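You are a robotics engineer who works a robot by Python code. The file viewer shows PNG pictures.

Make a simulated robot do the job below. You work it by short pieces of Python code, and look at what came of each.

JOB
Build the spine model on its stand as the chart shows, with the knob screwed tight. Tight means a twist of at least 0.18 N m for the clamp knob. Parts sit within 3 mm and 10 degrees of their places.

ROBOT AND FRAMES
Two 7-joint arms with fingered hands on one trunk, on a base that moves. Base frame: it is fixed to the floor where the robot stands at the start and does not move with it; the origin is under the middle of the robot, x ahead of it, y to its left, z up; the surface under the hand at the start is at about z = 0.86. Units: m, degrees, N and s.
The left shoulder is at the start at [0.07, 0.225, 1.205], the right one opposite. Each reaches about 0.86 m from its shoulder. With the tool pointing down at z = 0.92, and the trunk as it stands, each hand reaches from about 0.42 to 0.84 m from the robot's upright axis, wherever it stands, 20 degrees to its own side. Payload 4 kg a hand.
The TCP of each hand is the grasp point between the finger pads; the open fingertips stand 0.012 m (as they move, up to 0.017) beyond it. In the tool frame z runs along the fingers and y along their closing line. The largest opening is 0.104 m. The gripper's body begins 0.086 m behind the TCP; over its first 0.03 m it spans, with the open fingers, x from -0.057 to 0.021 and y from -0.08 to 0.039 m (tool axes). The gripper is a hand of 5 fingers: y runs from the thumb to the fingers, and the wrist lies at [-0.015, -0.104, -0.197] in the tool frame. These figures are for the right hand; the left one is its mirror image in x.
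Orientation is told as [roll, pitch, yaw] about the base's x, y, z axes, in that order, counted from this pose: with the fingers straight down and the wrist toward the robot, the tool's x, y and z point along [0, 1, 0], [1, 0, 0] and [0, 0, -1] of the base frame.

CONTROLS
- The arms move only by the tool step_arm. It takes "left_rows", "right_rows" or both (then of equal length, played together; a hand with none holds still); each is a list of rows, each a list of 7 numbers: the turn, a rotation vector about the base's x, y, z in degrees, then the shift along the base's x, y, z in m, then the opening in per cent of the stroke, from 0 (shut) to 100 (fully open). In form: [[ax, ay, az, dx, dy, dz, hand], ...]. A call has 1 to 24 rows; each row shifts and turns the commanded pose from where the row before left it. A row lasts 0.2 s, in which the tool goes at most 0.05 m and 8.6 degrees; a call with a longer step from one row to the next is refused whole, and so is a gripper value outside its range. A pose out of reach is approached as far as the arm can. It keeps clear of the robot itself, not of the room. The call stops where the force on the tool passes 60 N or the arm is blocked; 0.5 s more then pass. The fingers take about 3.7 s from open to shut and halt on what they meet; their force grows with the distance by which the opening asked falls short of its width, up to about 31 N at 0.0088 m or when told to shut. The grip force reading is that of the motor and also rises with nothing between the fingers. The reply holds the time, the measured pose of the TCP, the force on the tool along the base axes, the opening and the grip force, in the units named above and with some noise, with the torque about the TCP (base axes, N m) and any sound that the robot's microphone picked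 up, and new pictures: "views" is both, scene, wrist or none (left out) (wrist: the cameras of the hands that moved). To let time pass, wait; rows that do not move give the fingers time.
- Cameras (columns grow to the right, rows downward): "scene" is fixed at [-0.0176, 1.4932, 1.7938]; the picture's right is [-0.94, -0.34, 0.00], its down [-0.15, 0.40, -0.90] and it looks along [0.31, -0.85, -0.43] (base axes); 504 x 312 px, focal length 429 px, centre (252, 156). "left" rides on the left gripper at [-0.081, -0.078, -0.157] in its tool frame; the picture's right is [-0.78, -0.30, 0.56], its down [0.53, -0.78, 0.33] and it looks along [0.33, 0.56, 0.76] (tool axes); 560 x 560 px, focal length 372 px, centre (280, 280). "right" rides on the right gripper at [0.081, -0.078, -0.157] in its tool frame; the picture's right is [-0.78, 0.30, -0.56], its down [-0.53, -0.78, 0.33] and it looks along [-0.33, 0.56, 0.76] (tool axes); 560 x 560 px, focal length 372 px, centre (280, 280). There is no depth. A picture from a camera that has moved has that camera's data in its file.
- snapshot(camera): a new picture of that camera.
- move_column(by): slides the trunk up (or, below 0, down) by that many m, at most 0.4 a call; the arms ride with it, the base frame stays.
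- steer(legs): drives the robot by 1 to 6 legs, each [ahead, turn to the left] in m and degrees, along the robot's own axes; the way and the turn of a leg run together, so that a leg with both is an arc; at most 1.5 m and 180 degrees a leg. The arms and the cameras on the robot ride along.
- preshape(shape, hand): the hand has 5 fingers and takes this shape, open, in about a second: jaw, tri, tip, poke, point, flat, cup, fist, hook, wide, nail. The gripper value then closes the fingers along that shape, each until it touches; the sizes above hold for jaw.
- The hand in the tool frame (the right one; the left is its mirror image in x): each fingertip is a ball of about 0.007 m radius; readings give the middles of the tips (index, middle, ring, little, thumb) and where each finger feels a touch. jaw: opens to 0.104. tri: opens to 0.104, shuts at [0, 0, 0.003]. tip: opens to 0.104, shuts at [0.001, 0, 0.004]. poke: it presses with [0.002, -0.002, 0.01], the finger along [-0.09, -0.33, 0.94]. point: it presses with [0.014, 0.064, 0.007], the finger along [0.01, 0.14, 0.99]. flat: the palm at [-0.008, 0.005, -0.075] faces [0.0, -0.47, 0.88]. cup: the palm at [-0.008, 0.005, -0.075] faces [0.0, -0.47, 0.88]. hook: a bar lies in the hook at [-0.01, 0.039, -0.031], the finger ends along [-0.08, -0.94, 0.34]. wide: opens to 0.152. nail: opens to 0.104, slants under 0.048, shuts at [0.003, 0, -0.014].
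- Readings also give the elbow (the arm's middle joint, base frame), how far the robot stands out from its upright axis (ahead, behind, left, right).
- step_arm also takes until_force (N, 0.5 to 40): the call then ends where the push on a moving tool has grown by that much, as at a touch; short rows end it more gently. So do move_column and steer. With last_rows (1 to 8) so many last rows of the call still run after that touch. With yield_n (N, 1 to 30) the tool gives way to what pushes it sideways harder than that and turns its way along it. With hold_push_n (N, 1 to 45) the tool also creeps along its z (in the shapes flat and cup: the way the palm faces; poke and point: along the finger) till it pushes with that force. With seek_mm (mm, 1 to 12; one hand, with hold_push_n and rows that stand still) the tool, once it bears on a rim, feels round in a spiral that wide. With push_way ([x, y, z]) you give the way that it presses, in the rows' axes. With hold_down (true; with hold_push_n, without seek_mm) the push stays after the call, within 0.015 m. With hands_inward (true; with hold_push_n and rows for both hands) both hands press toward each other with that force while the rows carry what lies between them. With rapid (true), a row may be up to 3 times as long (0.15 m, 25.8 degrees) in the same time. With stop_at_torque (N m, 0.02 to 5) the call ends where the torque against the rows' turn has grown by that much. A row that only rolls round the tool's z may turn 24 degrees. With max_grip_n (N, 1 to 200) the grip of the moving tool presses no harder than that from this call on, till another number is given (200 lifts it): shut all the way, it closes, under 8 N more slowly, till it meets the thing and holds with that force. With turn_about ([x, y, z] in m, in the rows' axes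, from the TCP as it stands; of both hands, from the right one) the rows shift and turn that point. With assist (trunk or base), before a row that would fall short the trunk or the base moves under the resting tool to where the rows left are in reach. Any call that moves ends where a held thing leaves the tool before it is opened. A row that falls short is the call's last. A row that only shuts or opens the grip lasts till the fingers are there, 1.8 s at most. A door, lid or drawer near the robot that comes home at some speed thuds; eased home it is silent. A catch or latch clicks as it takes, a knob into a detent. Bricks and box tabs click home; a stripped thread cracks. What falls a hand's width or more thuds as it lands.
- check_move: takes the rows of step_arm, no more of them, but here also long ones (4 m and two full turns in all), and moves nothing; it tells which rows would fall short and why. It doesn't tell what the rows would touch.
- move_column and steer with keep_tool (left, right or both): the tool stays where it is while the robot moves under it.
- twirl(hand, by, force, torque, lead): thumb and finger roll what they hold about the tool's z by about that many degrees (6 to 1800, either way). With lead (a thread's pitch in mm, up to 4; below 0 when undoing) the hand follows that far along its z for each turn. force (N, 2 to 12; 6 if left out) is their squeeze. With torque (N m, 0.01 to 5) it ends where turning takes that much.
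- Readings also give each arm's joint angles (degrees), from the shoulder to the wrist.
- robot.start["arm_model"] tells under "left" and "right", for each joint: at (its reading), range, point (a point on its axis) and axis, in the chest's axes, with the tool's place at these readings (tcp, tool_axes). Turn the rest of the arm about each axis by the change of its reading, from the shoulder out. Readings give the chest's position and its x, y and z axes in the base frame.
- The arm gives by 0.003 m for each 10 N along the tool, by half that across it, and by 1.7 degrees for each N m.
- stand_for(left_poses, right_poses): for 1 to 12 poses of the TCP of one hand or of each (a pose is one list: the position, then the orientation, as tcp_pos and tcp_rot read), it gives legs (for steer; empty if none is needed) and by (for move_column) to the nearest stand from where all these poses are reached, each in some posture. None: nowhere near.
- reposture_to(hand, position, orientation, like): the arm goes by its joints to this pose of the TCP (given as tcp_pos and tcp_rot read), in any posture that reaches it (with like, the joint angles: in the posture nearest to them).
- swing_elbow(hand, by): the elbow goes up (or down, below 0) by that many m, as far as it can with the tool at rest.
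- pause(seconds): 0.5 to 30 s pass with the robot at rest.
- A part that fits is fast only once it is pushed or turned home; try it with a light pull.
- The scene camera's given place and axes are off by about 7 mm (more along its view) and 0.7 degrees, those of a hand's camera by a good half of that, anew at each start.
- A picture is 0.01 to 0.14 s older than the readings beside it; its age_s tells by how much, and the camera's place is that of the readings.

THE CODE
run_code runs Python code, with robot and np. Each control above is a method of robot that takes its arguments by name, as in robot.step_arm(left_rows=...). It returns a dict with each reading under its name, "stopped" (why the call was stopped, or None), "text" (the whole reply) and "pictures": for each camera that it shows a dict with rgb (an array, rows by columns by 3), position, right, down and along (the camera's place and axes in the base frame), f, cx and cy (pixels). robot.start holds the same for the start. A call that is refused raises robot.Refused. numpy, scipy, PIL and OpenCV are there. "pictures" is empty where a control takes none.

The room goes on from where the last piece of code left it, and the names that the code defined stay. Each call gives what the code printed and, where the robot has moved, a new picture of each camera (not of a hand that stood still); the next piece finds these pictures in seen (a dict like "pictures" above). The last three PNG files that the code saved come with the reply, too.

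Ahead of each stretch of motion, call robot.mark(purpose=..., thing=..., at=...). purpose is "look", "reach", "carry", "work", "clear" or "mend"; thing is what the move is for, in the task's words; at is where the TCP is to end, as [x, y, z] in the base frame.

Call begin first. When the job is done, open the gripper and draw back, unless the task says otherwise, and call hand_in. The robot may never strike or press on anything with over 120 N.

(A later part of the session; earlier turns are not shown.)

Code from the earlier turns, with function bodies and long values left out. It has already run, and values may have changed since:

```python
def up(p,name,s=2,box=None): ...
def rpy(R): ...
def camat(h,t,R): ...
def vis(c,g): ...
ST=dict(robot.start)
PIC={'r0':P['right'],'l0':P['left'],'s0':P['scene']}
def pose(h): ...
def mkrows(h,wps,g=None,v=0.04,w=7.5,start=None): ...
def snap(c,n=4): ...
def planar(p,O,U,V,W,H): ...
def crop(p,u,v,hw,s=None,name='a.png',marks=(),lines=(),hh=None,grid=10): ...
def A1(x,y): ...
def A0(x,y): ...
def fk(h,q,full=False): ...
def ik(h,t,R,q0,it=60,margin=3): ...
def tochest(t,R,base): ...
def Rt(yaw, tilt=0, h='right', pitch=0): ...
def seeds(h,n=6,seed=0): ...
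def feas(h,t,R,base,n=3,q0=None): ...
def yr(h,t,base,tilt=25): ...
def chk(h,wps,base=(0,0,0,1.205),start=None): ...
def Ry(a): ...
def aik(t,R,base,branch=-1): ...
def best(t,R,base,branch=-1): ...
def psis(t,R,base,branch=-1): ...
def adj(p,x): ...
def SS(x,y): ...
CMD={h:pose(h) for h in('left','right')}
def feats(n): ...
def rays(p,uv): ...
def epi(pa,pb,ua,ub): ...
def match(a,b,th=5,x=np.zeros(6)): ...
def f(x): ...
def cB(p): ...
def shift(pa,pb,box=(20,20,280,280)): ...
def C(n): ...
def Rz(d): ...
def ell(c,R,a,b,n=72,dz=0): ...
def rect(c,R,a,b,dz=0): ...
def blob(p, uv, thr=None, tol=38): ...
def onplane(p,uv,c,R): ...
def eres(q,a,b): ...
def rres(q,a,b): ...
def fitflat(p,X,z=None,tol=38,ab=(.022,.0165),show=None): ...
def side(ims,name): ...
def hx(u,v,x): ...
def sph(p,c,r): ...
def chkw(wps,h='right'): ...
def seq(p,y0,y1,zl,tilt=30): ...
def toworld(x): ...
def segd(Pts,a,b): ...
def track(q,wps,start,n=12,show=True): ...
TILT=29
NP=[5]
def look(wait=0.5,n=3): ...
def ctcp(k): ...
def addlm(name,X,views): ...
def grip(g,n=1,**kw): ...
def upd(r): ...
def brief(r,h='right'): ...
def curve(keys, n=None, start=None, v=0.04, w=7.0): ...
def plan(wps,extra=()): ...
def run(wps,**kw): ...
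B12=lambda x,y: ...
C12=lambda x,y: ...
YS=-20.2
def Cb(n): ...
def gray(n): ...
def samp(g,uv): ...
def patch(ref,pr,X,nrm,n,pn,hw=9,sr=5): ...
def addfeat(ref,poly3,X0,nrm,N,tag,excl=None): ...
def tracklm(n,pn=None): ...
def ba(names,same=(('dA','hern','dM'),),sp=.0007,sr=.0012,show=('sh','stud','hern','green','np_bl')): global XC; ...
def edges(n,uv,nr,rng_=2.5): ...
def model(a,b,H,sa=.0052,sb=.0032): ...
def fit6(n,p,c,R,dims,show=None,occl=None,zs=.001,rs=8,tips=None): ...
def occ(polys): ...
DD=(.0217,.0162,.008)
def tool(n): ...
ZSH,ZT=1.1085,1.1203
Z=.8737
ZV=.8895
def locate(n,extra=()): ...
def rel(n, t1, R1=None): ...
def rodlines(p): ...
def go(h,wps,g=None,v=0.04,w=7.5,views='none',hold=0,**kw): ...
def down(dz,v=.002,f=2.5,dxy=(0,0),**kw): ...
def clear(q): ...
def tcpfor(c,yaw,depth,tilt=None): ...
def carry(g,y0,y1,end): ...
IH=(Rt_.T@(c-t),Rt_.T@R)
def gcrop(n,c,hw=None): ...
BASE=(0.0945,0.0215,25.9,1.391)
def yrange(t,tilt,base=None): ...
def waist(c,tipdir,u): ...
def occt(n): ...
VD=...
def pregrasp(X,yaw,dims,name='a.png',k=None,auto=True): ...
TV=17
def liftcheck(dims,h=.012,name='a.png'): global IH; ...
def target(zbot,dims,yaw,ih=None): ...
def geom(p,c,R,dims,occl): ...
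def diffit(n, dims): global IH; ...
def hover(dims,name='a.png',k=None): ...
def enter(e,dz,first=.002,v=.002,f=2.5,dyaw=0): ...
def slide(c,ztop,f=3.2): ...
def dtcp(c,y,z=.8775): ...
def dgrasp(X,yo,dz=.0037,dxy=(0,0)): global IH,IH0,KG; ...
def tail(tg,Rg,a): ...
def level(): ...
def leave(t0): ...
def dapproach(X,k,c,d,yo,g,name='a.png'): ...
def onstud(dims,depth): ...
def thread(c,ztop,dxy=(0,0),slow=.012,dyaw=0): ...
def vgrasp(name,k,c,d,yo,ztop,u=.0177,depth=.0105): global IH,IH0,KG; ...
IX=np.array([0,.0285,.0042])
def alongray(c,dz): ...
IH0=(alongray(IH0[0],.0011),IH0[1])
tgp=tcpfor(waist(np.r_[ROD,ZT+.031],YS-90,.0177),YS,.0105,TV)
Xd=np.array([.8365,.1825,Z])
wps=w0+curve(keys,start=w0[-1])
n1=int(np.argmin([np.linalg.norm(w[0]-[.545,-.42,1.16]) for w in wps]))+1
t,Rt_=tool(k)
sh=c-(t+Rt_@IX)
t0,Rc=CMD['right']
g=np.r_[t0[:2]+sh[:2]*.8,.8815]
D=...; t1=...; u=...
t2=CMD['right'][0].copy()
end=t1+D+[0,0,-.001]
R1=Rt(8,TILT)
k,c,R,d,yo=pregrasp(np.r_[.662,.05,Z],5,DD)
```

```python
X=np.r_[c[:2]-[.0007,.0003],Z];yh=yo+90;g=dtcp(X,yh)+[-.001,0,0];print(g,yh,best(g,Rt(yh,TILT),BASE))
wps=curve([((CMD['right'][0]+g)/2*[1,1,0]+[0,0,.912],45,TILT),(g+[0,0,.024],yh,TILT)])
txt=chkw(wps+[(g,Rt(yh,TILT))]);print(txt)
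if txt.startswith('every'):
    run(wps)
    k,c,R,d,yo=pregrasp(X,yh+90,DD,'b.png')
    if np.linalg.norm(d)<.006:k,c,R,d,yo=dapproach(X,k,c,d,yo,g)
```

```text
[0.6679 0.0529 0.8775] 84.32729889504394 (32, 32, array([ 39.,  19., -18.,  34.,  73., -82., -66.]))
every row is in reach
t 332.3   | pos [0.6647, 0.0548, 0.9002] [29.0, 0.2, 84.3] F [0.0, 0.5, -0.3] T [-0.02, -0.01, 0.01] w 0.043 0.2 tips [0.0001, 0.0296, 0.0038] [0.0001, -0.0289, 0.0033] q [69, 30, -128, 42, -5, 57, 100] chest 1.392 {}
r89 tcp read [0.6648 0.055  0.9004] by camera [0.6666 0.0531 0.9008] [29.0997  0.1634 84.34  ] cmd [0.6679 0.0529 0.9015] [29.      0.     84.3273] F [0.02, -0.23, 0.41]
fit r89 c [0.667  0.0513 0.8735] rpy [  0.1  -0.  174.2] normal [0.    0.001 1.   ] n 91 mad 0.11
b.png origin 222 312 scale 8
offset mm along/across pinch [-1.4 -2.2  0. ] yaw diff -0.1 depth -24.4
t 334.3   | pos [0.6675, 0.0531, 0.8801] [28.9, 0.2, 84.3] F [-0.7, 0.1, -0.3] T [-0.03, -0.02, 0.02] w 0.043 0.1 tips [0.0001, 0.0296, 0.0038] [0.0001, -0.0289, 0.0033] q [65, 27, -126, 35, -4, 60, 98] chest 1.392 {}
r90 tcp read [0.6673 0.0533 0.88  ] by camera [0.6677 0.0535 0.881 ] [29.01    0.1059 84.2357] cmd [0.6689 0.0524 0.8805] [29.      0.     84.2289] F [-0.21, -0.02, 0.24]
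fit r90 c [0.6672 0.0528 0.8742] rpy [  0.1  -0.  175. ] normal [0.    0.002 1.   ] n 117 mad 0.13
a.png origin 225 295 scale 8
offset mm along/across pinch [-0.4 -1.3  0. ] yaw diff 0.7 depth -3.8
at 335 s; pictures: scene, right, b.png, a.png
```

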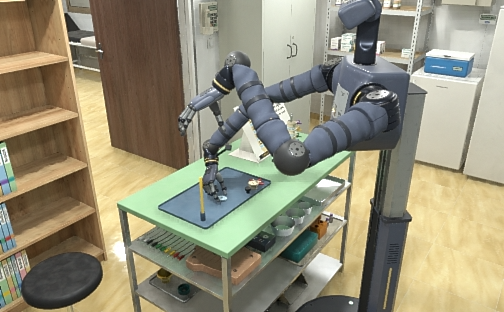

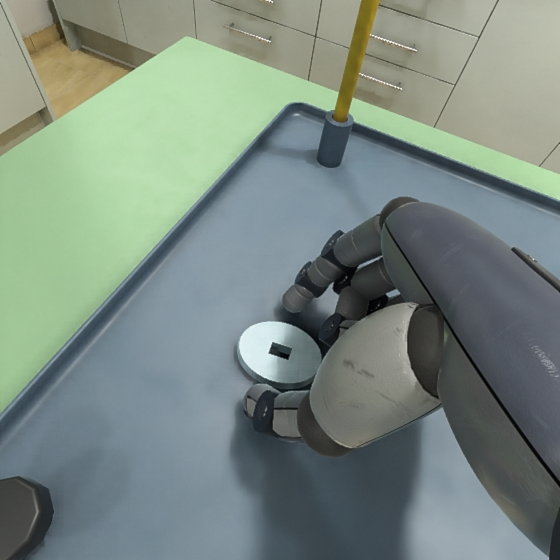

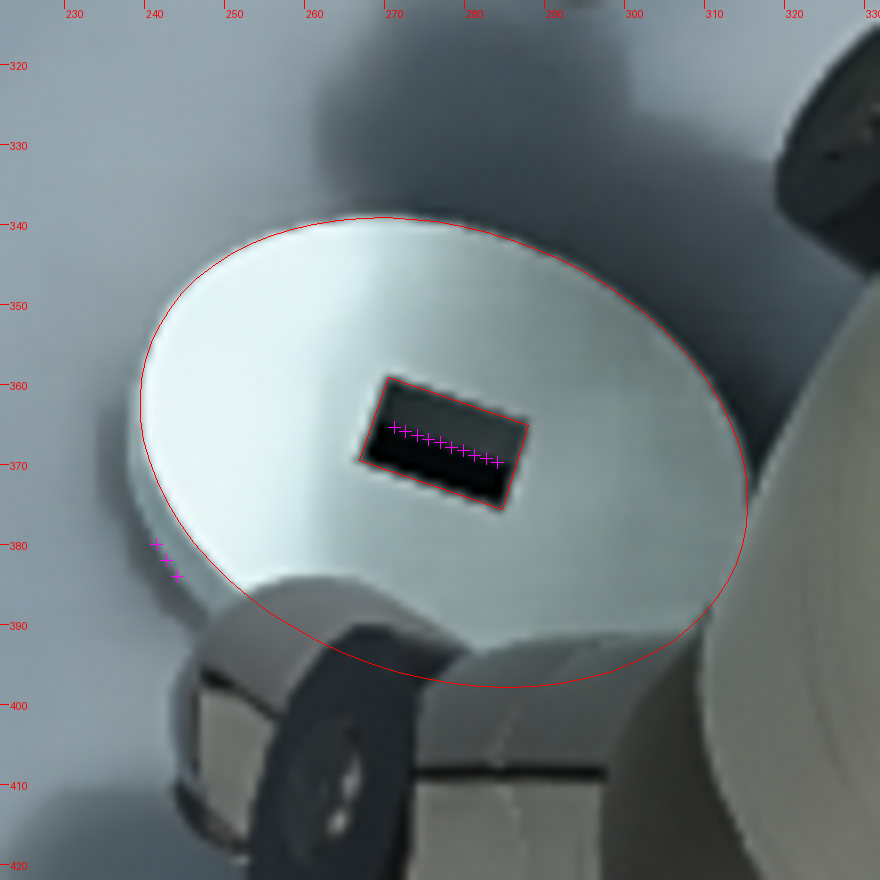

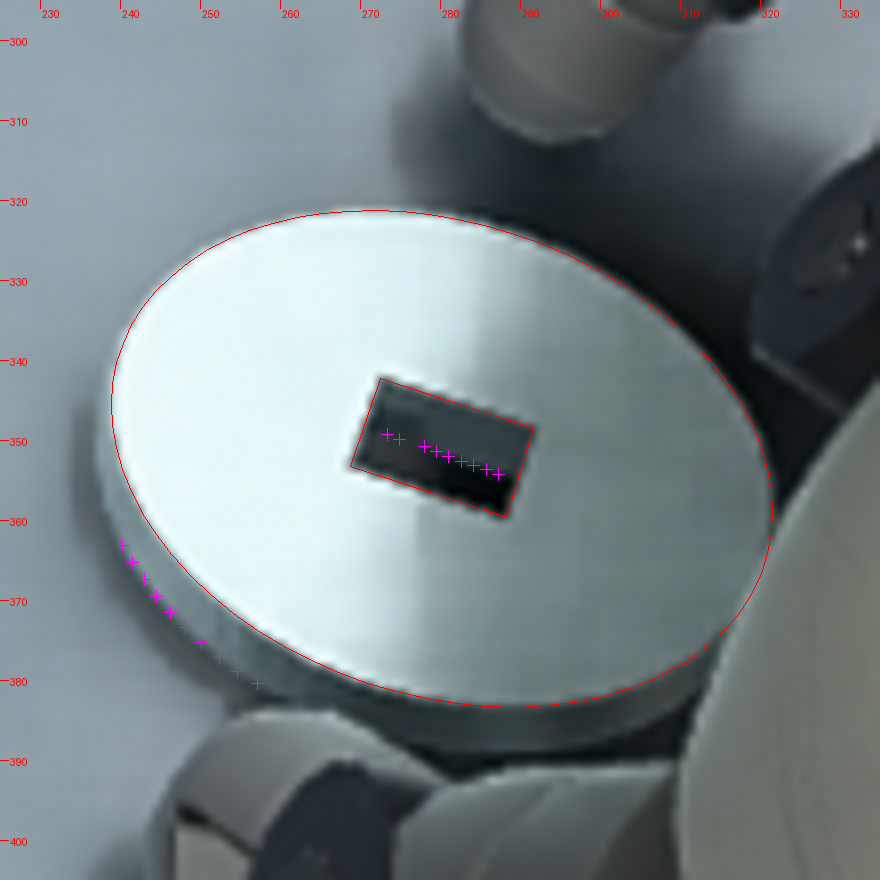

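```python
ok=dgrasp(X,yo,.0042,(.0006,0))
if ok:
    robot.mark(purpose='carry',thing='fifth disc',at=[.504,-.417,1.086])
    liftcheck(DD)
    tg,Rg=target(ZT+.005,DD,YS+180,(IH[0],IH0[1]));e=rpy(Rg);print(tg,e);a=np.array([.008,.008,.012])
    wps=curve([([.67,.02,.95],82,TILT),([.665,-.12,1.06],77,TILT),([.605,-.30,1.155],71,TILT),(tg+a,e[2],e[0],e[1])])+tail(tg,Rg,a)
    plan(wps,[(tg-[0,0,.05],Rg)])
    for p,R_ in wps[::2]:print(p.round(3),psis(p,R_,BASE,1),best(p,R_,BASE,1))
```

```text
t 336.5 STOP: stopped in row 5 (right hand): the force on the tool changed by as much as was asked; the commanded pose now l | pos [0.6687, 0.0525, 0.8778] [28.9, 0.3, 84.3] F [-0.5, -0.4, 1.0] T [0.0, -0.03, 0.03] w 0.0431 0.1 tips [0.0001, 0.0296, 0.0038] [0.0001, -0.0289, 0.0033] q [64, 26, -126, 32, -4, 61, 98] chest 1.392 {'right_touch': [None, None, None, None, [-0.0045, -0.0319, 0.0112]], 'stopped in row 5 (right hand)': "the force on the tool changed by as much as was asked; the commanded pose now lies on the row's line, as far along as the tool got"}
t 338.0   | pos [0.6686, 0.0524, 0.8776] [28.9, 0.3, 84.3] F [0.08, 0.25, 0.7] T [-0.04, 0.0, 0.05] w 0.0316 3.0 tips [-0.0003, 0.0219, 0.0042] [-0.0003, -0.0235, 0.0028] q [64, 26, -126, 32, -4, 61, 98] chest 1.392 {'right_touch': [[-0.0008, 0.0165, 0.0032], None, None, None, [-0.0019, -0.0189, 0.0061]]}
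r91 tcp read [0.6686 0.0524 0.8776] by camera [0.6676 0.0535 0.878 ] [29.1118  0.1489 84.2408] cmd [0.6693 0.0524 0.8779] [29.      0.     84.2289] F [0.08, 0.25, 0.7]
fit r91 c [0.6667 0.0538 0.8739] rpy [ -0.  -0. 176.] normal [ 0.001 -0.001  1.   ] n 97 mad 0.21
offset mm along/across pinch [ 0.6 -0.7  0. ] yaw diff 1.7 depth -1.2
t 339.1   | pos [0.668, 0.0516, 0.8888] [28.9, 0.3, 84.3] F [1.1, -0.1, -0.9] T [0.0, 0.01, 0.01] w 0.0306 3.3 tips [-0.0003, 0.0219, 0.0042] [-0.0003, -0.0235, 0.0028] q [66, 29, -123, 37, -9, 59, 101] chest 1.3923 {'right_touch': [[-0.0013, 0.0158, 0.003], None, None, None, [-0.0009, -0.0176, 0.0039]]}
r92 tcp read [0.6681 0.0518 0.889 ] by camera [0.6667 0.0526 0.8894] [29.0078  0.19   84.2874] cmd [0.6693 0.0524 0.8899] [29.      0.     84.2289] F [-0.44, 0.24, -0.35]
t 339.6   | pos [0.6681, 0.0518, 0.889] [28.9, 0.3, 84.3] F [-0.44, 0.24, -0.35] T [0.03, 0.01, -0.01] w 0.0306 2.7 tips [-0.0003, 0.0219, 0.0042] [-0.0003, -0.0235, 0.0028] q [66, 29, -123, 37, -9, 59, 101] chest 1.3923 {'right_touch': [[-0.0006, 0.0156, 0.0028], None, None, None, [-0.0007, -0.0185, 0.004]]}
fit r92 c [0.6657 0.052  0.8861] rpy [ -1.   -1.7 175.6] normal [ 0.029 -0.02   0.999] n 98 mad 0.14
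IH [-0.0008 -0.0007  0.0033] [-0.0011  0.0002  0.004 ]
[ 0.5032 -0.4172  1.1366] [29.0767  0.1895 68.0704]
rows 21 ok True end [ 120.  120. -123.   76.  -61.  100.  110.] margin [ 48.  27.  11.  39. 103.  10.  47.] {'rod': 0.093, 'chart': 0.12, 'nerve': 0.22, 'cam': 0.112, 'h_rod': 0.014, 'h_chart': 0.127, 'h_nerve': 0.119}
every row is in reach
[0.67  0.045 0.907] .........++#######################################++...................++### (43, 68, array([ 44.,  32., -54.,  45., -74.,  72., 121.]))
[0.67  0.008 0.965] ...........++++++################################++....................++### (52, 104, array([ 64.,  49., -95.,  61., -40.,  58., 120.]))
[ 0.669 -0.046  1.011] .................++++###########################++....................++#### (49, 104, array([ 67.,  60., -94.,  71., -42.,  61., 123.]))
[ 0.666 -0.107  1.052] .....................+++#######################+.....................++##### (49, 104, array([ 68.,  70., -92.,  76., -42.,  65., 123.]))
[ 0.658 -0.166  1.092] ........................+++##################+.++++####+++++++.....+++###### (44, 104, array([ 72.,  79., -92.,  79., -41.,  71., 123.]))
[ 0.638 -0.228  1.131] ..........................+++###############################+++++++########+ (37, 100, array([ 24.,  88., -39.,  82., -43.,  78., 124.]))
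[ 0.611 -0.288  1.154] ............................+++###########################################++ (41, 128, array([ -0., 106., -35.,  82., -18.,  74., 104.]))
[ 0.576 -0.343  1.155] ..............................+++#########################################++ (37, 132, array([ 17., 109., -57.,  81., -17.,  78.,  98.]))
[ 0.525 -0.396  1.151] ................................+++#######################################++ (34, 136, array([ 32., 113., -77.,  81., -17.,  81.,  91.]))
[ 0.506 -0.414  1.141] ................................++++######################################++ (33, 136, array([ 38., 114., -84.,  80., -19.,  82.,  89.]))
[ 0.503 -0.417  1.137] ................................++++######################################++ (33, 140, array([ 33., 114., -83.,  80., -16.,  81.,  86.]))
at 340 s; pictures: scene, right, a.png
```

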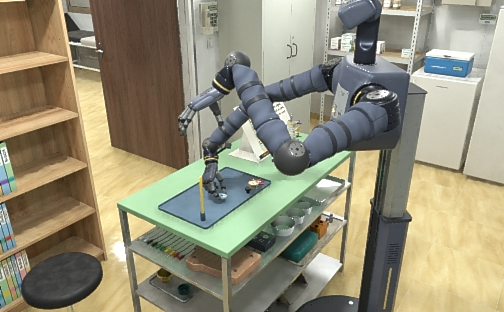

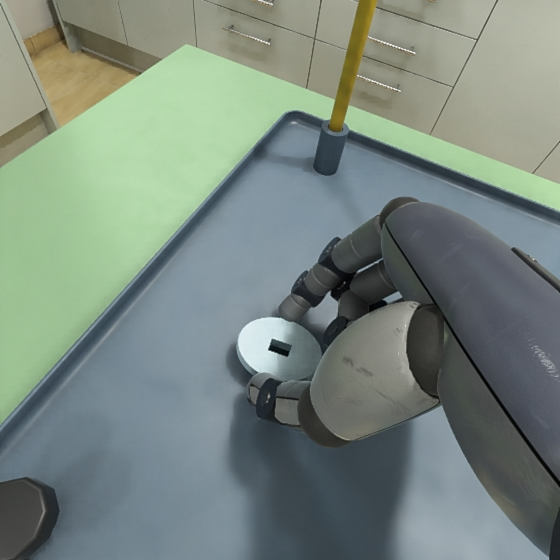

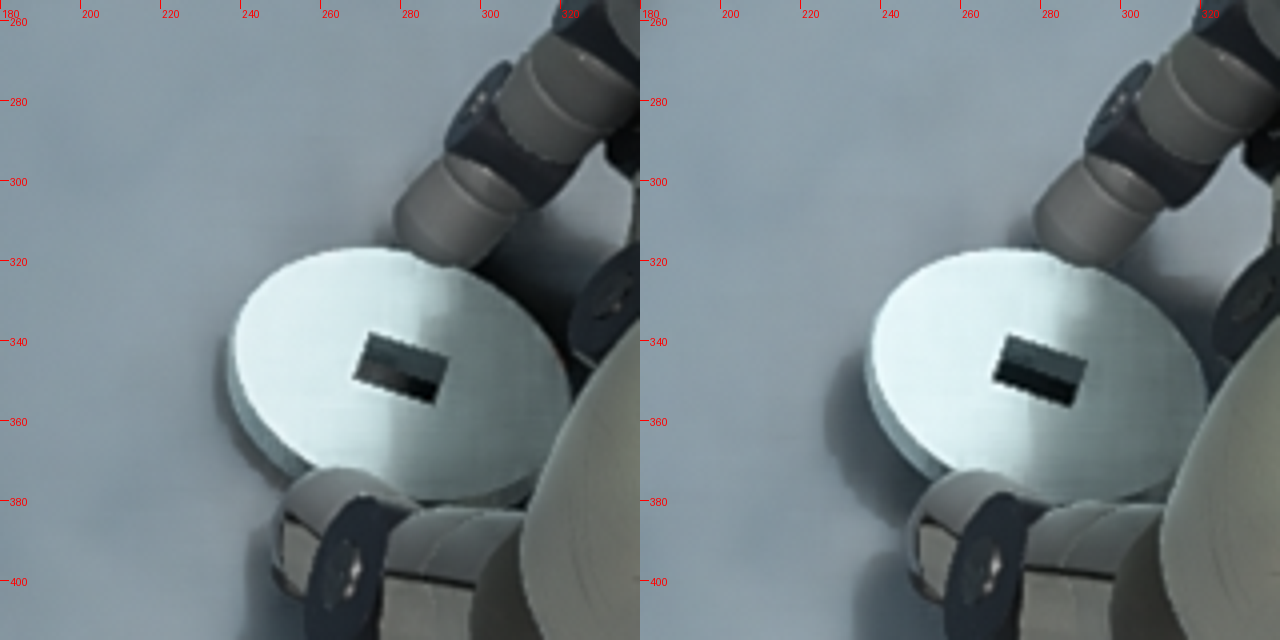

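```python
r=run(wps)
if not r['stopped'] and ST.get('right_touch'):k,c,R,e=onstud(DD,.008)
```

```text
t 344.0   | pos [0.5022, -0.4167, 1.1345] [29.3, 0.2, 68.2] F [-0.2, -0.2, 0.3] T [0.01, -0.01, 0.01] w 0.0305 3.3 tips [-0.0003, 0.0219, 0.0042] [0.0008, -0.0229, 0.0027] q [102, 117, -110, 80, -52, 98, 110] chest 1.3916 {'right_touch': [[-0.001, 0.0162, 0.0034], None, None, None, [-0.0003, -0.0166, 0.0035]]}
r93 tcp read [ 0.5024 -0.4167  1.1345] by camera [ 0.5026 -0.4169  1.1356] [29.1827  0.3566 68.3171] cmd [ 0.5032 -0.4172  1.1366] [29.0767  0.1895 68.0704] F [0.04, -0.25, -0.15]
locate r93 20 dx [-0.8 -0.4 -0.9  0.2 -0.6  1.7] mad 0.07 tool [ 0.5016 -0.417   1.1365] [29.26  0.37 68.26]
in-hand change mm [ 0.1 -0.  -0.7] deg [ 0.8 -0.2 -2.2] n 88 bottom pts 14
bottom-stud mm [-1.5  1.   3.4] in stand axes [-1.8  0.4  3.4] top [-1.7  0.5 11.4] rpy to stand [  0.9  -0.4 178. ] top z 1.1317
t 346.1   | pos [0.5039, -0.4158, 1.1255] [29.3, 0.3, 68.3] F [-0.5, 0.1, -0.2] T [0.02, 0.03, -0.01] w 0.0306 3.1 tips [-0.0003, 0.0219, 0.0042] [0.0, -0.0234, 0.0032] q [102, 117, -112, 79, -51, 96, 109] chest 1.3916 {'right_touch': [[-0.0006, 0.0155, 0.004], None, None, None, [-0.0017, -0.017, 0.0039]]}
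r94 tcp read [ 0.504  -0.4158  1.1256] by camera [ 0.5049 -0.4167  1.1251] [29.2411  0.2206 68.278 ] cmd [ 0.5045 -0.4181  1.1252] [29.0767  0.1895 68.0704] F [0.01, -0.12, 0.0]
locate r94 20 dx [-1.1  0.4 -0.7 -1.2 -1.5  0.7] mad 0.09 tool [ 0.5034 -0.4174  1.1252] [29.31  0.31 68.28]
in-hand change mm [-0.5 -0.  -0.8] deg [ 0.3  0.8 -0.9] n 84 bottom pts 10
bottom-stud mm [ 0.9  0.3 -7.9] in stand axes [ 0.8  0.6 -7.9] top [0.7 0.7 0.1] rpy to stand [  0.4   0.5 179.3] top z 1.1204
at 347 s; pictures: scene, right, a.png, b.png
```

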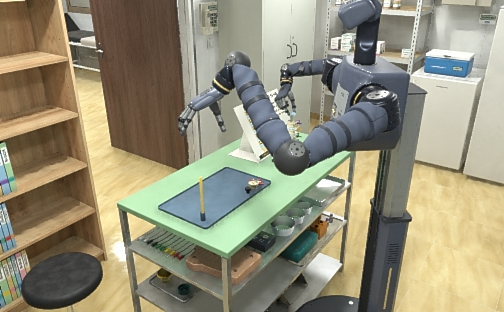

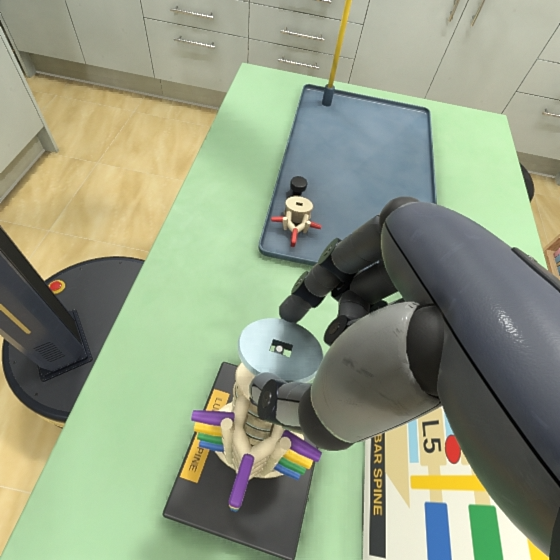

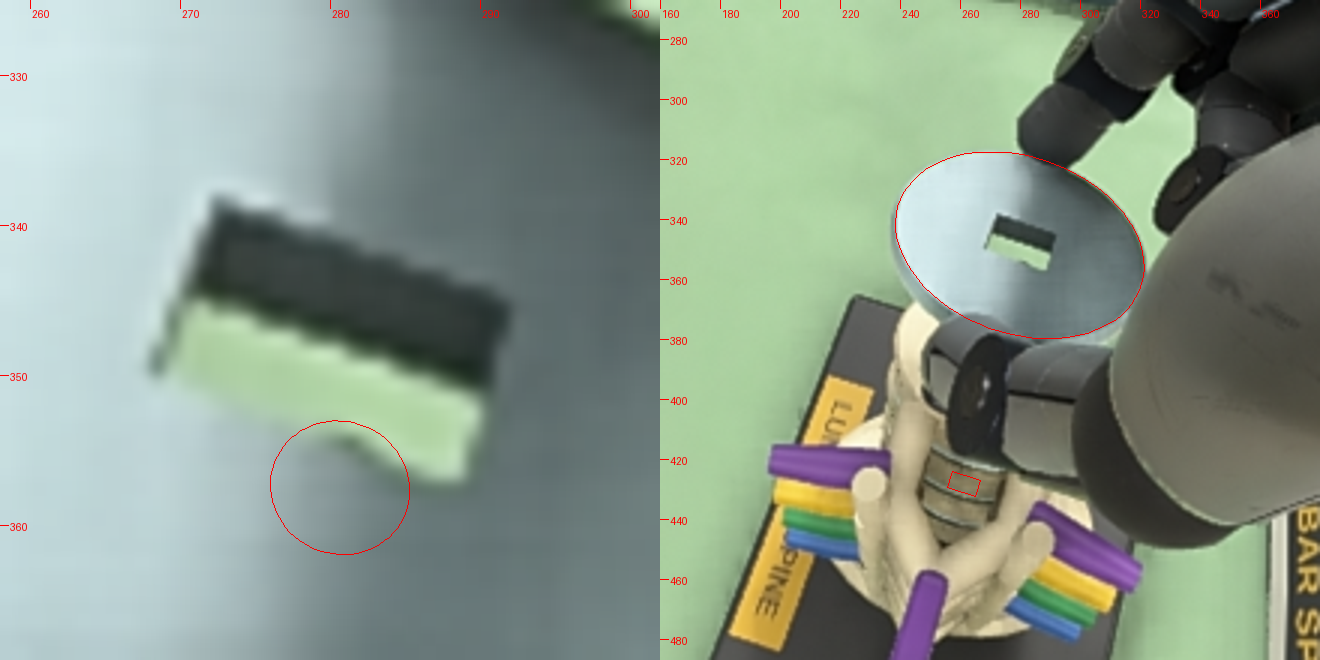

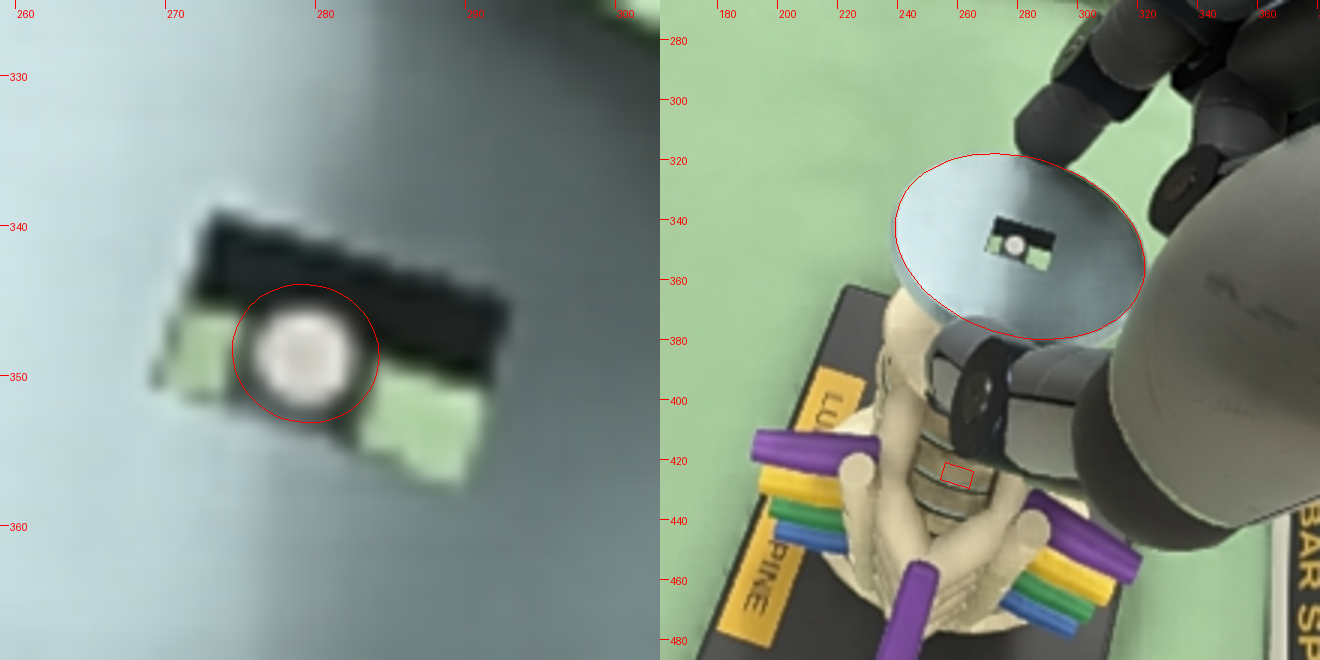

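```python
r=thread(c,1.083,(-.0007,-.0002),dyaw=.7)
k,c,R,e=hover(DD)
```

```text
t 350.8 STOP: stopped in row 17 (right hand): the force on the tool changed by as much as was asked; the commanded pose now  | pos [0.504, -0.4178, 1.0855] [29.3, 0.4, 68.9] F [0.1, -0.5, 1.4] T [-0.04, 0.02, 0.0] w 0.0299 3.6 tips [-0.0003, 0.0219, 0.0042] [0.0011, -0.0238, 0.0035] q [104, 115, -121, 76, -50, 92, 104] chest 1.3906 {'right_touch': [[-0.0012, 0.0161, 0.0035], None, None, None, [-0.0004, -0.0177, 0.0031]], 'stopped in row 17 (right hand)': "the force on the tool changed by as much as was asked; the commanded pose now lies on the row's line, as far along as the tool got"}
r95 tcp read [ 0.5038 -0.418   1.0855] by camera [ 0.5026 -0.4177  1.0868] [29.3727  0.3298 68.8369] cmd [ 0.5038 -0.4183  1.0855] [29.0767  0.1895 68.7704] F [-0.56, -0.38, 1.87]
locate r95 18 dx [ 0.6  0.8  0.1 -0.8  0.8  0.3] mad 0.07 tool [ 0.5033 -0.4185  1.0863] [29.33  0.36 68.79]
in-hand change mm [ 0.1 -0.   0.5] deg [ 1.5 -0.6 -0.4] n 77 bottom pts 14
bottom-stud mm [  0.   -0.7 -45.5] in stand axes [  0.2  -0.6 -45.5] top [  0.4  -0.4 -37.5] rpy to stand [   1.7   -0.8 -179.7] top z 1.0828
at 351 s; pictures: scene, right, a.png
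```

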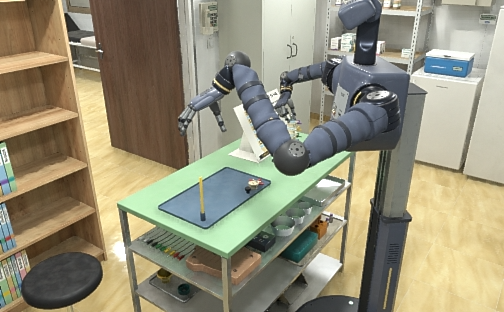

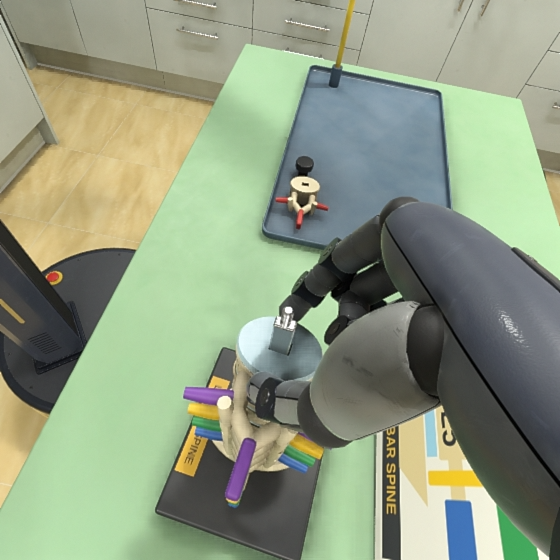

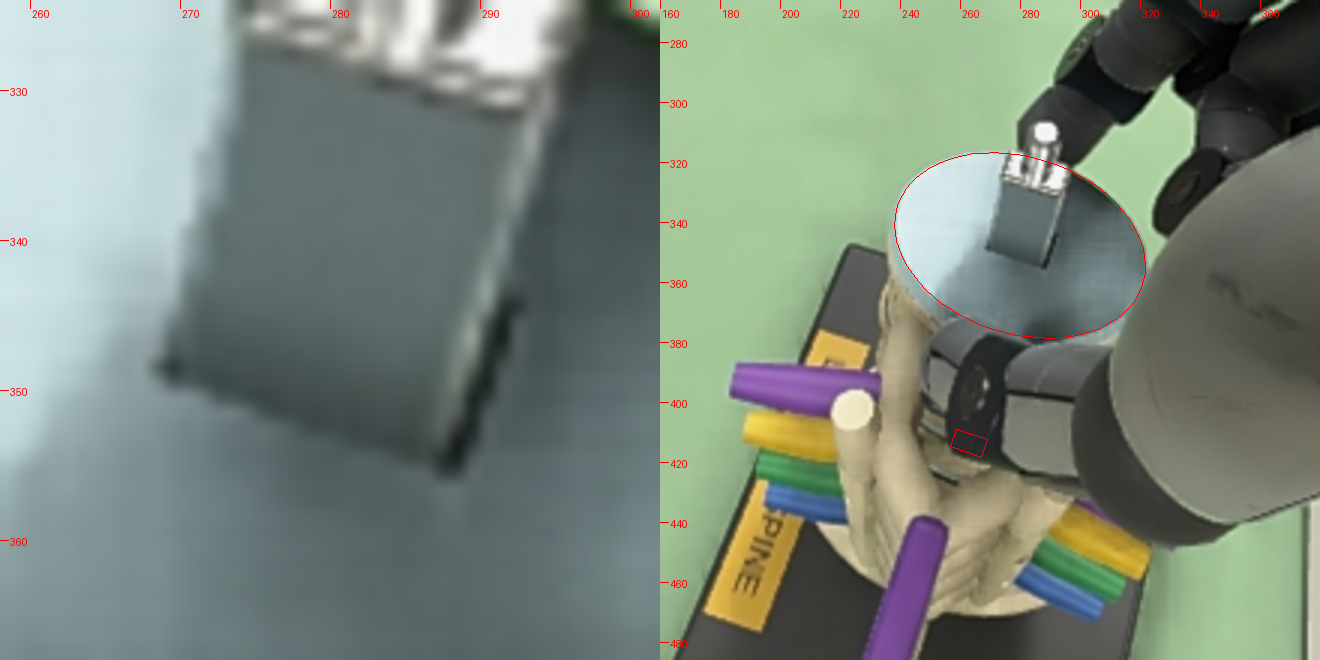

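```python
t0,Rc=CMD['right']
Xr=np.array([.579,-.0885,ZV]);tipd=-101.6
g=tcpfor(waist(Xr,tipd,.0177),tipd+90,.0105,TV);print(g)
w0=[(t0+[.001,0,.01],Rc)]
keys=[([.53,-.428,1.135],66,TILT),([.60,-.33,1.14],45,26),([.61,-.19,1.04],12,20),(g+[0.003,-.008,.055],-8,TV),(g+[0,0,.031],tipd+90,TV)]
wps=w0+curve(keys,start=w0[-1])
plan(wps,[(g,Rt(tipd+90,TV))])
back=curve([([.60,-.11,.96],-11,TV),([.66,-.18,1.08],-9,TV),([.61,-.34,1.165],-8,TV),(tgp+[.012,.002,.01],YS,TV)],start=(g,Rt(tipd+90,TV)))
txt=chkw(wps[1::2]+[(g,Rt(tipd+90,TV))]+back[1::2]+[back[-1]]);print(txt)
for p,R_ in wps[::2]+back[::2]:print(p.round(3),rpy(R_)[2].round(),psis(p,R_,BASE,1),best(p,R_,BASE,1))
```

```text
[ 0.5752 -0.1069  0.8826]
rows 17 ok False end [-65. 112.  -1. 122. -19. -37. 168.] margin [ 1. 30. 28. 19. 96. 17.  1.] {'rod': 0.096, 'chart': 0.165, 'nerve': 0.405, 'cam': 0.116, 'h_rod': 0.016, 'h_chart': 0.117, 'h_nerve': 0.35}
every row is in reach
every row is in reach
[ 0.505 -0.418  1.096] 69.0 ................................+++######################################### (38, 152, array([ 16., 109., -78.,  76.,  -7.,  77.,  76.]))
[ 0.532 -0.428  1.135] 66.0 ................................++++#####################################+++ (33, 156, array([  5., 112., -69.,  72.,   0.,  82.,  77.]))
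[ 0.58  -0.378  1.139] 54.0 ...........................+++############################################++ (38, 116, array([ 64., 109., -92.,  80., -29.,  75., 112.]))
[ 0.602 -0.314  1.138] 41.0 ......................+++################################################### (35, 116, array([ 60., 112., -88.,  96., -30.,  54., 127.]))
[ 0.607 -0.262  1.109] 29.0 ...................++++++++++++++++++++##################################### (34, 124, array([ 47., 113., -83., 109., -28.,  28., 135.]))
[ 0.61  -0.212  1.062] 17.0 .............+++++++.............+++++++######################+++++######### (25, 136, array([ 16., 109., -65., 119.,  90.,   2.,  28.]))
[ 0.605 -0.167  1.016] 6.0 .........++++#+++.......++##############+..+......++########+++.......++++## (20, 60, array([ -34.,   39.,   26.,  124., -134.,   56., -150.]))
[ 0.584 -0.126  0.96 ] -4.0 ..................++++++++++................................................ (4, 24, array([ -24.,    8.,   23.,  125., -160.,   64., -159.]))
[ 0.575 -0.107  0.914] -12.0 ............................................................................ (-6, 140, array([  81.,   60., -150.,  120.,  170.,   62.,  -17.]))
[ 0.58  -0.107  0.9  ] -11.0 ............................................................................ (-5, 140, array([  77.,   59., -148.,  117.,  169.,   61.,  -17.]))
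[ 0.602 -0.111  0.965] -11.0 ............................................................................ (-6, 32, array([ -23.,   18.,   12.,  124., -170.,   65., -135.]))
[ 0.637 -0.135  1.026] -10.0 .....................++++++++++++++++++++..............................+++++ (7, 64, array([ -24.,   49.,    9.,  127., -157.,   65., -112.]))
[ 0.66  -0.177  1.077] -9.0 ................++++###################+#####+++.........+++......+++++##### (18, 48, array([ -19.,   39.,   26.,  126., -145.,   75., -134.]))
[ 0.652 -0.229  1.119] -9.0 +.................++#############################+....++#++++++############# (18, 32, array([ -12.,   31.,   42.,  126., -139.,   90., -152.]))
[ 0.631 -0.295  1.155] -8.0 ...................+++#############################.+###++++################ (20, 48, array([ -31.,   41.,   58.,  124., -121.,   82., -151.]))
[ 0.603 -0.352  1.165] -8.0 ......................++++#######################++#####++++++############## (23, 204, array([144.,  30., 110., 121., 102.,  56.,  63.]))
[ 0.555 -0.4    1.162] -14.0 ........................++++++#++.++++++++++++++.+++++++++++++++############ (23, 208, array([146.,  36., 100., 121., 100.,  61.,  60.]))
[ 0.508 -0.433  1.154] -20.0 .........................+++++++.................+++++++++++++++++########## (22, 212, array([147.,  41.,  92., 122., 102.,  66.,  58.]))
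at 351 s; pictures: scene
```

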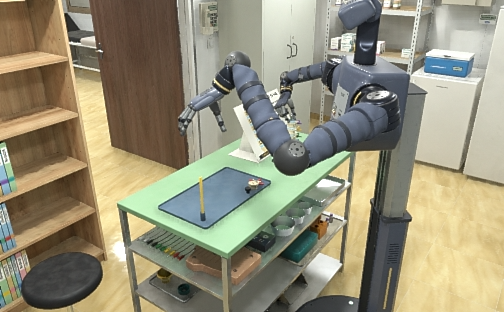

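```python
robot.mark(purpose='clear',thing='fifth disc',at=[.53,-.428,1.135])
grip(42)
run(wps[:3])
robot.mark(purpose='reach',thing='L1 vertebra (red)',at=g.tolist())
r=run([(p,R_,50) for p,R_ in wps[3:]]);print(r['text'][:300])
k,c,R,d,yo=pregrasp(Xr,tipd+90,VD['red'])
up(PIC[k],'b.png',2)
```

```text
t 352.7   | pos [0.5049, -0.4178, 1.0849] [29.3, 0.3, 68.9] F [-0.06, -0.03, 0.58] T [0.02, -0.01, 0.0] w 0.0429 0.1 tips [0.0002, 0.0292, 0.0041] [-0.0005, -0.03, 0.0028] q [104, 115, -121, 76, -50, 92, 104] chest 1.3906 {}
t 353.8   | pos [0.5304, -0.4283, 1.1352] [29.1, 0.3, 65.9] F [0.1, -0.7, -0.6] T [-0.04, 0.02, -0.02] w 0.0431 0.0 tips [0.0002, 0.0292, 0.0041] [-0.0005, -0.03, 0.0028] q [101, 112, -111, 72, -49, 97, 109] chest 1.3906 {}
t 359.3   | pos [0.576, -0.1056, 0.9131] [17.0, 0.3, -11.8] F [0.0, -0.8, -0.2] T [0.0, 0.0, -0.02] w 0.0502 0.0 tips [-0.0006, 0.034, 0.0038] [-0.0003, -0.0342, 0.0027] q [-22, 54, -21, 120, -3, -55, 98] chest 1.3901 {}
time_s: 359.3
left_tcp_pos: [0.5471, 0.4181, 1.3293]
left_tcp_rot: [0.0, 0.1, 25.9]
left_force: [0.8, -0.2, -0.7]
left_torque: [0.01, 0.01, -0.01]
left_grip_width: 0.1036
left_gripper_force: 0.0
left_shape: jaw
left_fingertips: [[-0.0063, 0.0577, 0.003], [0.0109, 0.0582, 0.0035], [0.0286, 0.0603, -0
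r96 tcp read [ 0.5759 -0.1056  0.9133] by camera [ 0.5757 -0.1056  0.9143] [ 17.142    0.4979 -11.6867] cmd [ 0.5752 -0.1069  0.9136] [ 17.    0.  -11.6] F [-0.16, -0.26, 0.28]
fit r96 c [ 0.579  -0.0888  0.89  ] rpy [  0.1   0.3 -11.1] normal [ 0.005 -0.002  1.   ] n 150 mad 0.28
a.png origin 166 271 scale 7
offset mm along/across pinch [ 0.2 16.2  0. ] yaw diff 0.6 depth -21.0
at 360 s; pictures: scene, right, a.png, b.png
```

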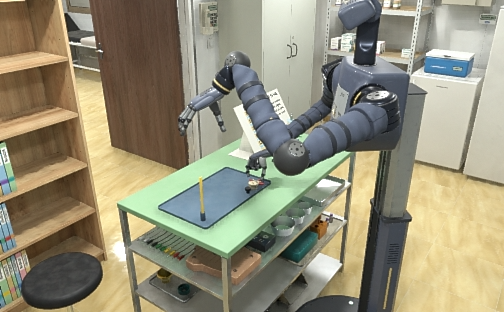

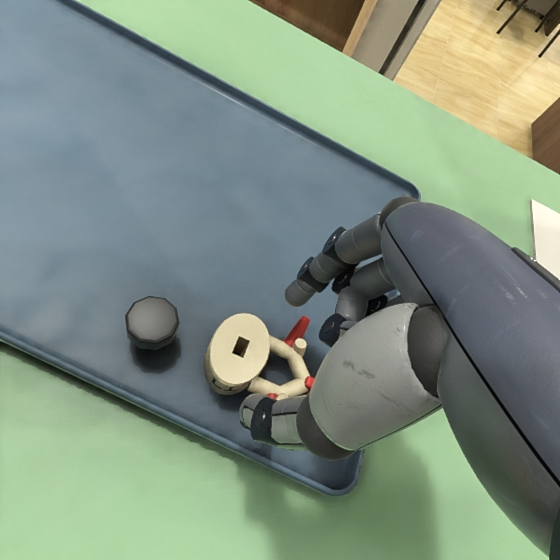

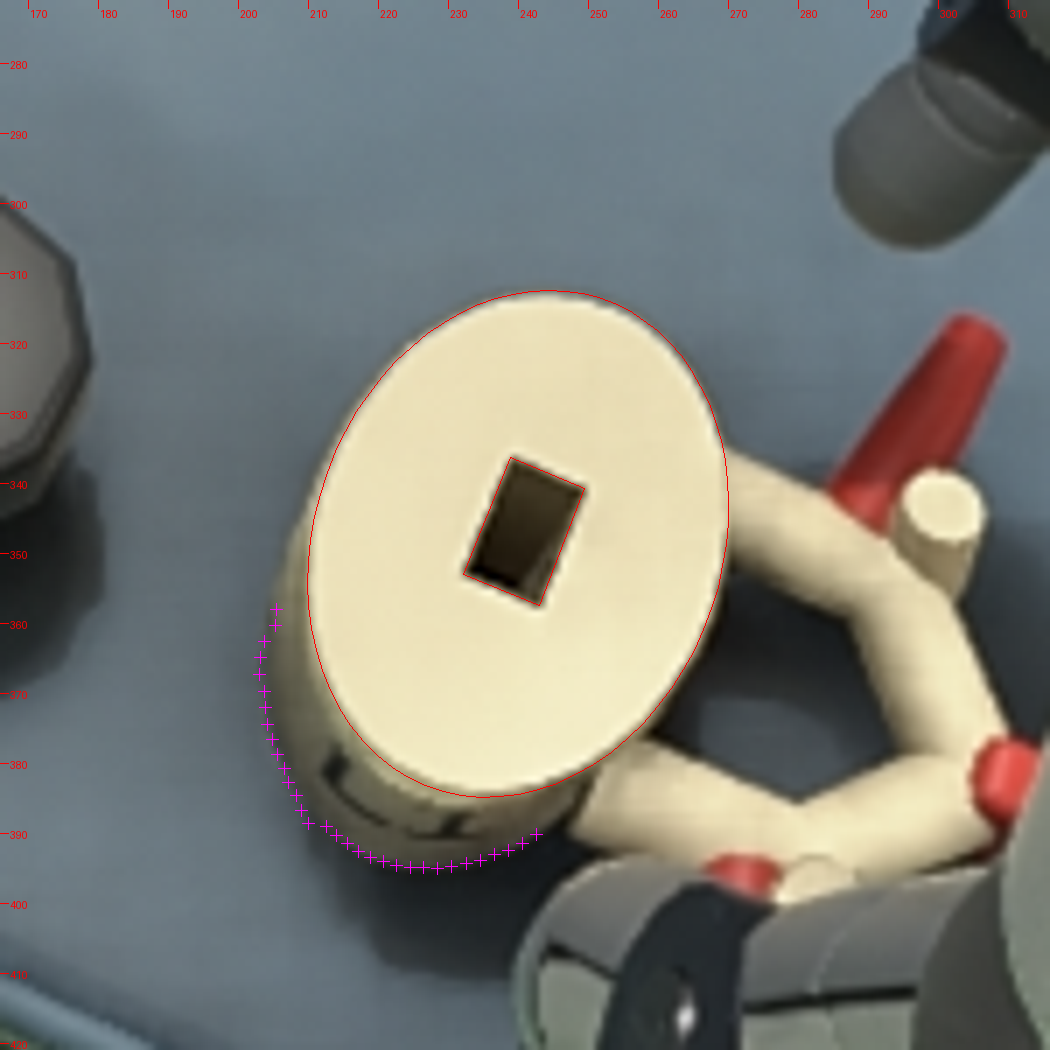

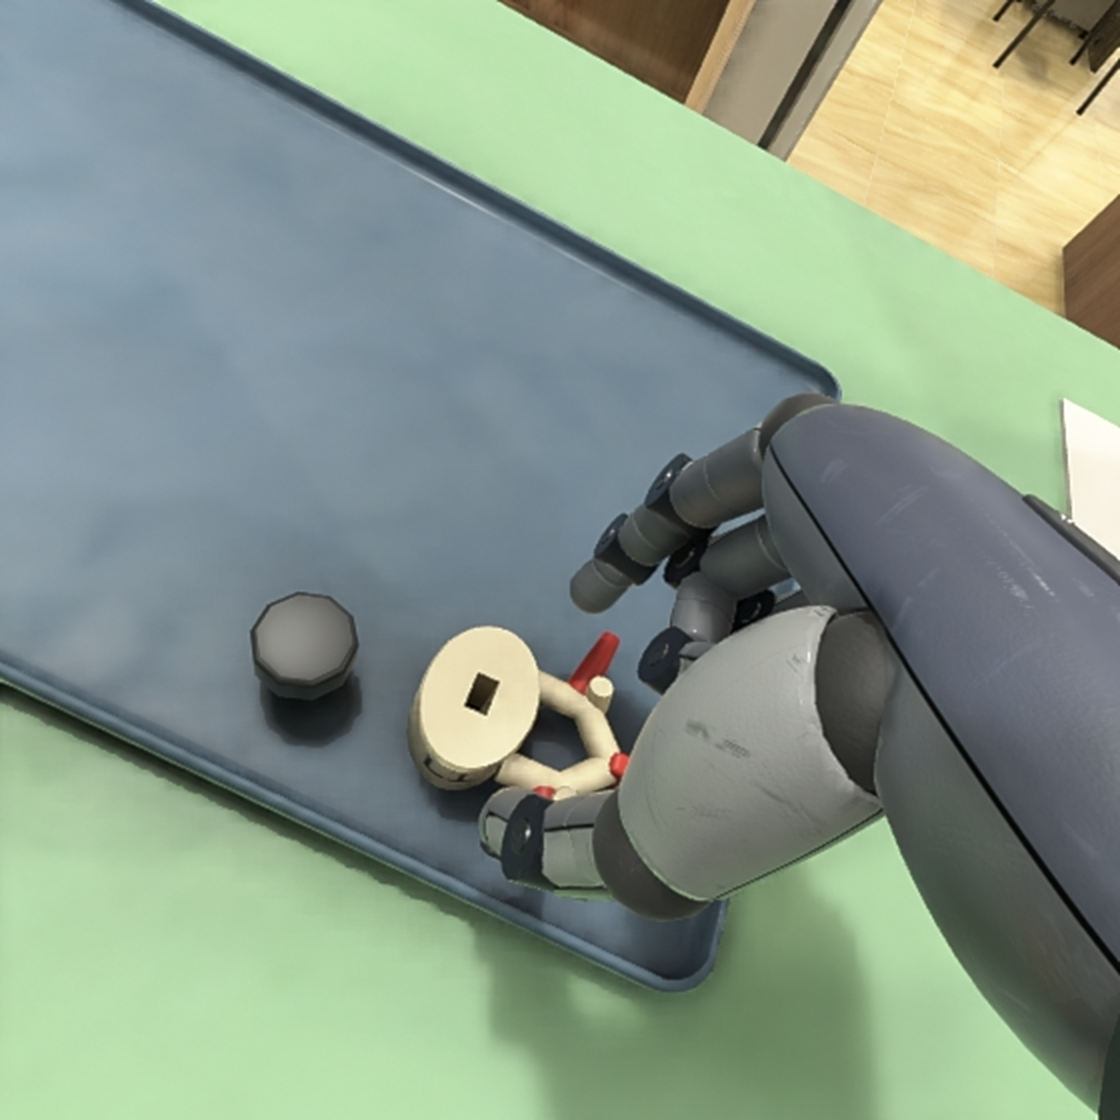

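```python
ok=vgrasp('red',k,c,d,yo,ZV,u=.0173)
if ok:
    robot.mark(purpose='carry',thing='L1 vertebra (red)',at=[.496,-.434,1.101])
    liftcheck(VD['red']);print(diffit('r%d'%(NP[0]-1),VD['red']))
    tg,Rg=target(ZT+.006,VD['red'],YS,level());e=rpy(Rg);print(tg,e);a=np.array([.012,.002,.01])
    wps=curve([([.60,-.11,.96],-11,TV),([.66,-.18,1.08],-9,TV),([.61,-.34,1.165],-8,TV),(tg+a,e[2],e[0],e[1])])+tail(tg,Rg,a)
    plan(wps,[(tg-[0,0,.05],Rg)])
    for p,R_ in wps[::2]:print(p.round(3),rpy(R_)[2].round(),psis(p,R_,BASE))
```

```text
t 361.5   | pos [0.5738, -0.1083, 0.8824] [17.1, 0.4, -11.3] F [0.3, -0.2, -0.5] T [0.02, 0.0, 0.05] w 0.0502 0.1 tips [-0.0006, 0.034, 0.0038] [-0.0003, -0.0342, 0.0027] q [-22, 51, -22, 114, -6, -50, 98] chest 1.3901 {}
r97 tcp read [ 0.5737 -0.1083  0.8825] by camera [ 0.5742 -0.1074  0.8825] [ 17.1104   0.401  -11.2514] cmd [ 0.5765 -0.1079  0.8826] [ 17.       0.     -10.9674] F [0.05, 0.06, 0.08]
fit r97 c [ 0.579  -0.0884  0.8893] rpy [  0.3   0.4 -10. ] normal [ 0.005 -0.007  1.   ] n 149 mad 0.27
offset mm along/across pinch [ 1.4 18.6  0. ] yaw diff 1.3 depth 10.2
t 363.7   | pos [0.5737, -0.1084, 0.8825] [17.1, 0.4, -11.3] F [-0.05, 0.05, -0.09] T [0.02, 0.02, 0.0] w 0.0291 3.6 tips [-0.0001, 0.0227, 0.004] [-0.0001, -0.0227, 0.0036] q [-22, 51, -22, 114, -6, -50, 98] chest 1.3901 {'right_touch': [[0.0002, 0.0186, 0.0029], None, None, None, [0.0001, -0.0165, 0.003]]}
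r98 tcp read [ 0.5737 -0.1084  0.8825] by camera [ 0.5742 -0.1075  0.8824] [ 17.1012   0.406  -11.2488] cmd [ 0.5765 -0.1079  0.8826] [ 17.       0.     -10.9674] F [-0.05, 0.05, -0.09]
fit r98 c [ 0.5785 -0.0899  0.8893] rpy [ 0.3  0.2 -9.8] normal [ 0.002 -0.005  1.   ] n 136 mad 0.24
offset mm along/across pinch [ 1.2 17.1  0. ] yaw diff 1.5 depth 10.2
t 364.7   | pos [0.576, -0.1093, 0.895] [17.1, 0.4, -11.3] F [0.0, 0.4, 0.6] T [0.03, 0.02, 0.03] w 0.029 3.2 tips [-0.0001, 0.0227, 0.004] [-0.0001, -0.0227, 0.0036] q [-22, 53, -22, 116, -5, -52, 98] chest 1.3909 {'right_touch': [[0.0002, 0.0181, 0.0035], None, None, None, [-0.0002, -0.0168, 0.0027]]}
r99 tcp read [ 0.5761 -0.1094  0.8948] by camera [ 0.5763 -0.1077  0.8961] [ 17.1034   0.3501 -11.0829] cmd [ 0.5765 -0.1079  0.8946] [ 17.       0.     -10.9674] F [0.12, -0.15, -0.49]
t 365.2   | pos [0.5761, -0.1094, 0.8948] [17.1, 0.4, -11.3] F [0.12, -0.15, -0.49] T [0.0, -0.03, -0.03] w 0.029 2.9 tips [-0.0001, 0.0227, 0.004] [-0.0001, -0.0227, 0.0036] q [-22, 53, -22, 116, -5, -52, 98] chest 1.391 {'right_touch': [[-0.0008, 0.0183, 0.0025], None, None, None, [0.0004, -0.0165, 0.0026]]}
fit r99 c [ 0.581  -0.0901  0.9022] rpy [ -0.2   0.8 -10.4] normal [0.014 0.002 1.   ] n 135 mad 0.16
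IH [ 0.0192  0.0012 -0.0006] [ 0.0193  0.0007 -0.0013]
in-hand change mm [ 0.4  0.1 -0.3] deg [-1.1  0.5 -1. ] n 129 bottom pts 25
(array([ 0.5809, -0.0901,  0.9027]), array([[ 0.9826,  0.185 ,  0.0135],
       [-0.1852,  0.9826,  0.0117],
       [-0.0111, -0.014 ,  0.9998]]))
[ 0.4948 -0.434   1.1444] [ 18.0573   0.0544 -20.6103]
rows 20 ok True end [-62.  20.  74. 120.  75. -59.  12.] margin [ 1. 43. 65. 17. 85. 50. 72.] {'rod': 0.105, 'chart': 0.222, 'nerve': 0.368, 'cam': 0.124, 'h_rod': 0.021, 'h_chart': 0.131, 'h_nerve': 0.332}
every row is in reach
[ 0.582 -0.108  0.911] -11.0 ............++##################################++.........................+
[ 0.607 -0.112  0.974] -11.0 ...........++#################################+...........................++
[ 0.641 -0.14   1.033] -10.0 ........+++################################+########++....+............+++#+
[ 0.66  -0.181  1.081] -9.0 +++++++################################+#############+...+++......+++++#####
[ 0.651 -0.234  1.123] -8.0 +++++....+++++++#####################################+..++++++##############
[ 0.629 -0.298  1.156] -8.0 ................++++################################.+##+++++###############
[ 0.601 -0.354  1.165] -8.0 .................+++###################################+++++++##############
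[ 0.553 -0.401  1.162] -14.0 ..................+++##########++.++++++++++++++++.+++++++++++++############
[ 0.507 -0.432  1.154] -21.0 ..................+++#########++...................+++++++++++++++##########
[ 0.496 -0.434  1.146] -21.0 ..................+++#########+++..................++++++++++++#############
at 365 s; pictures: scene, right, a.png
```

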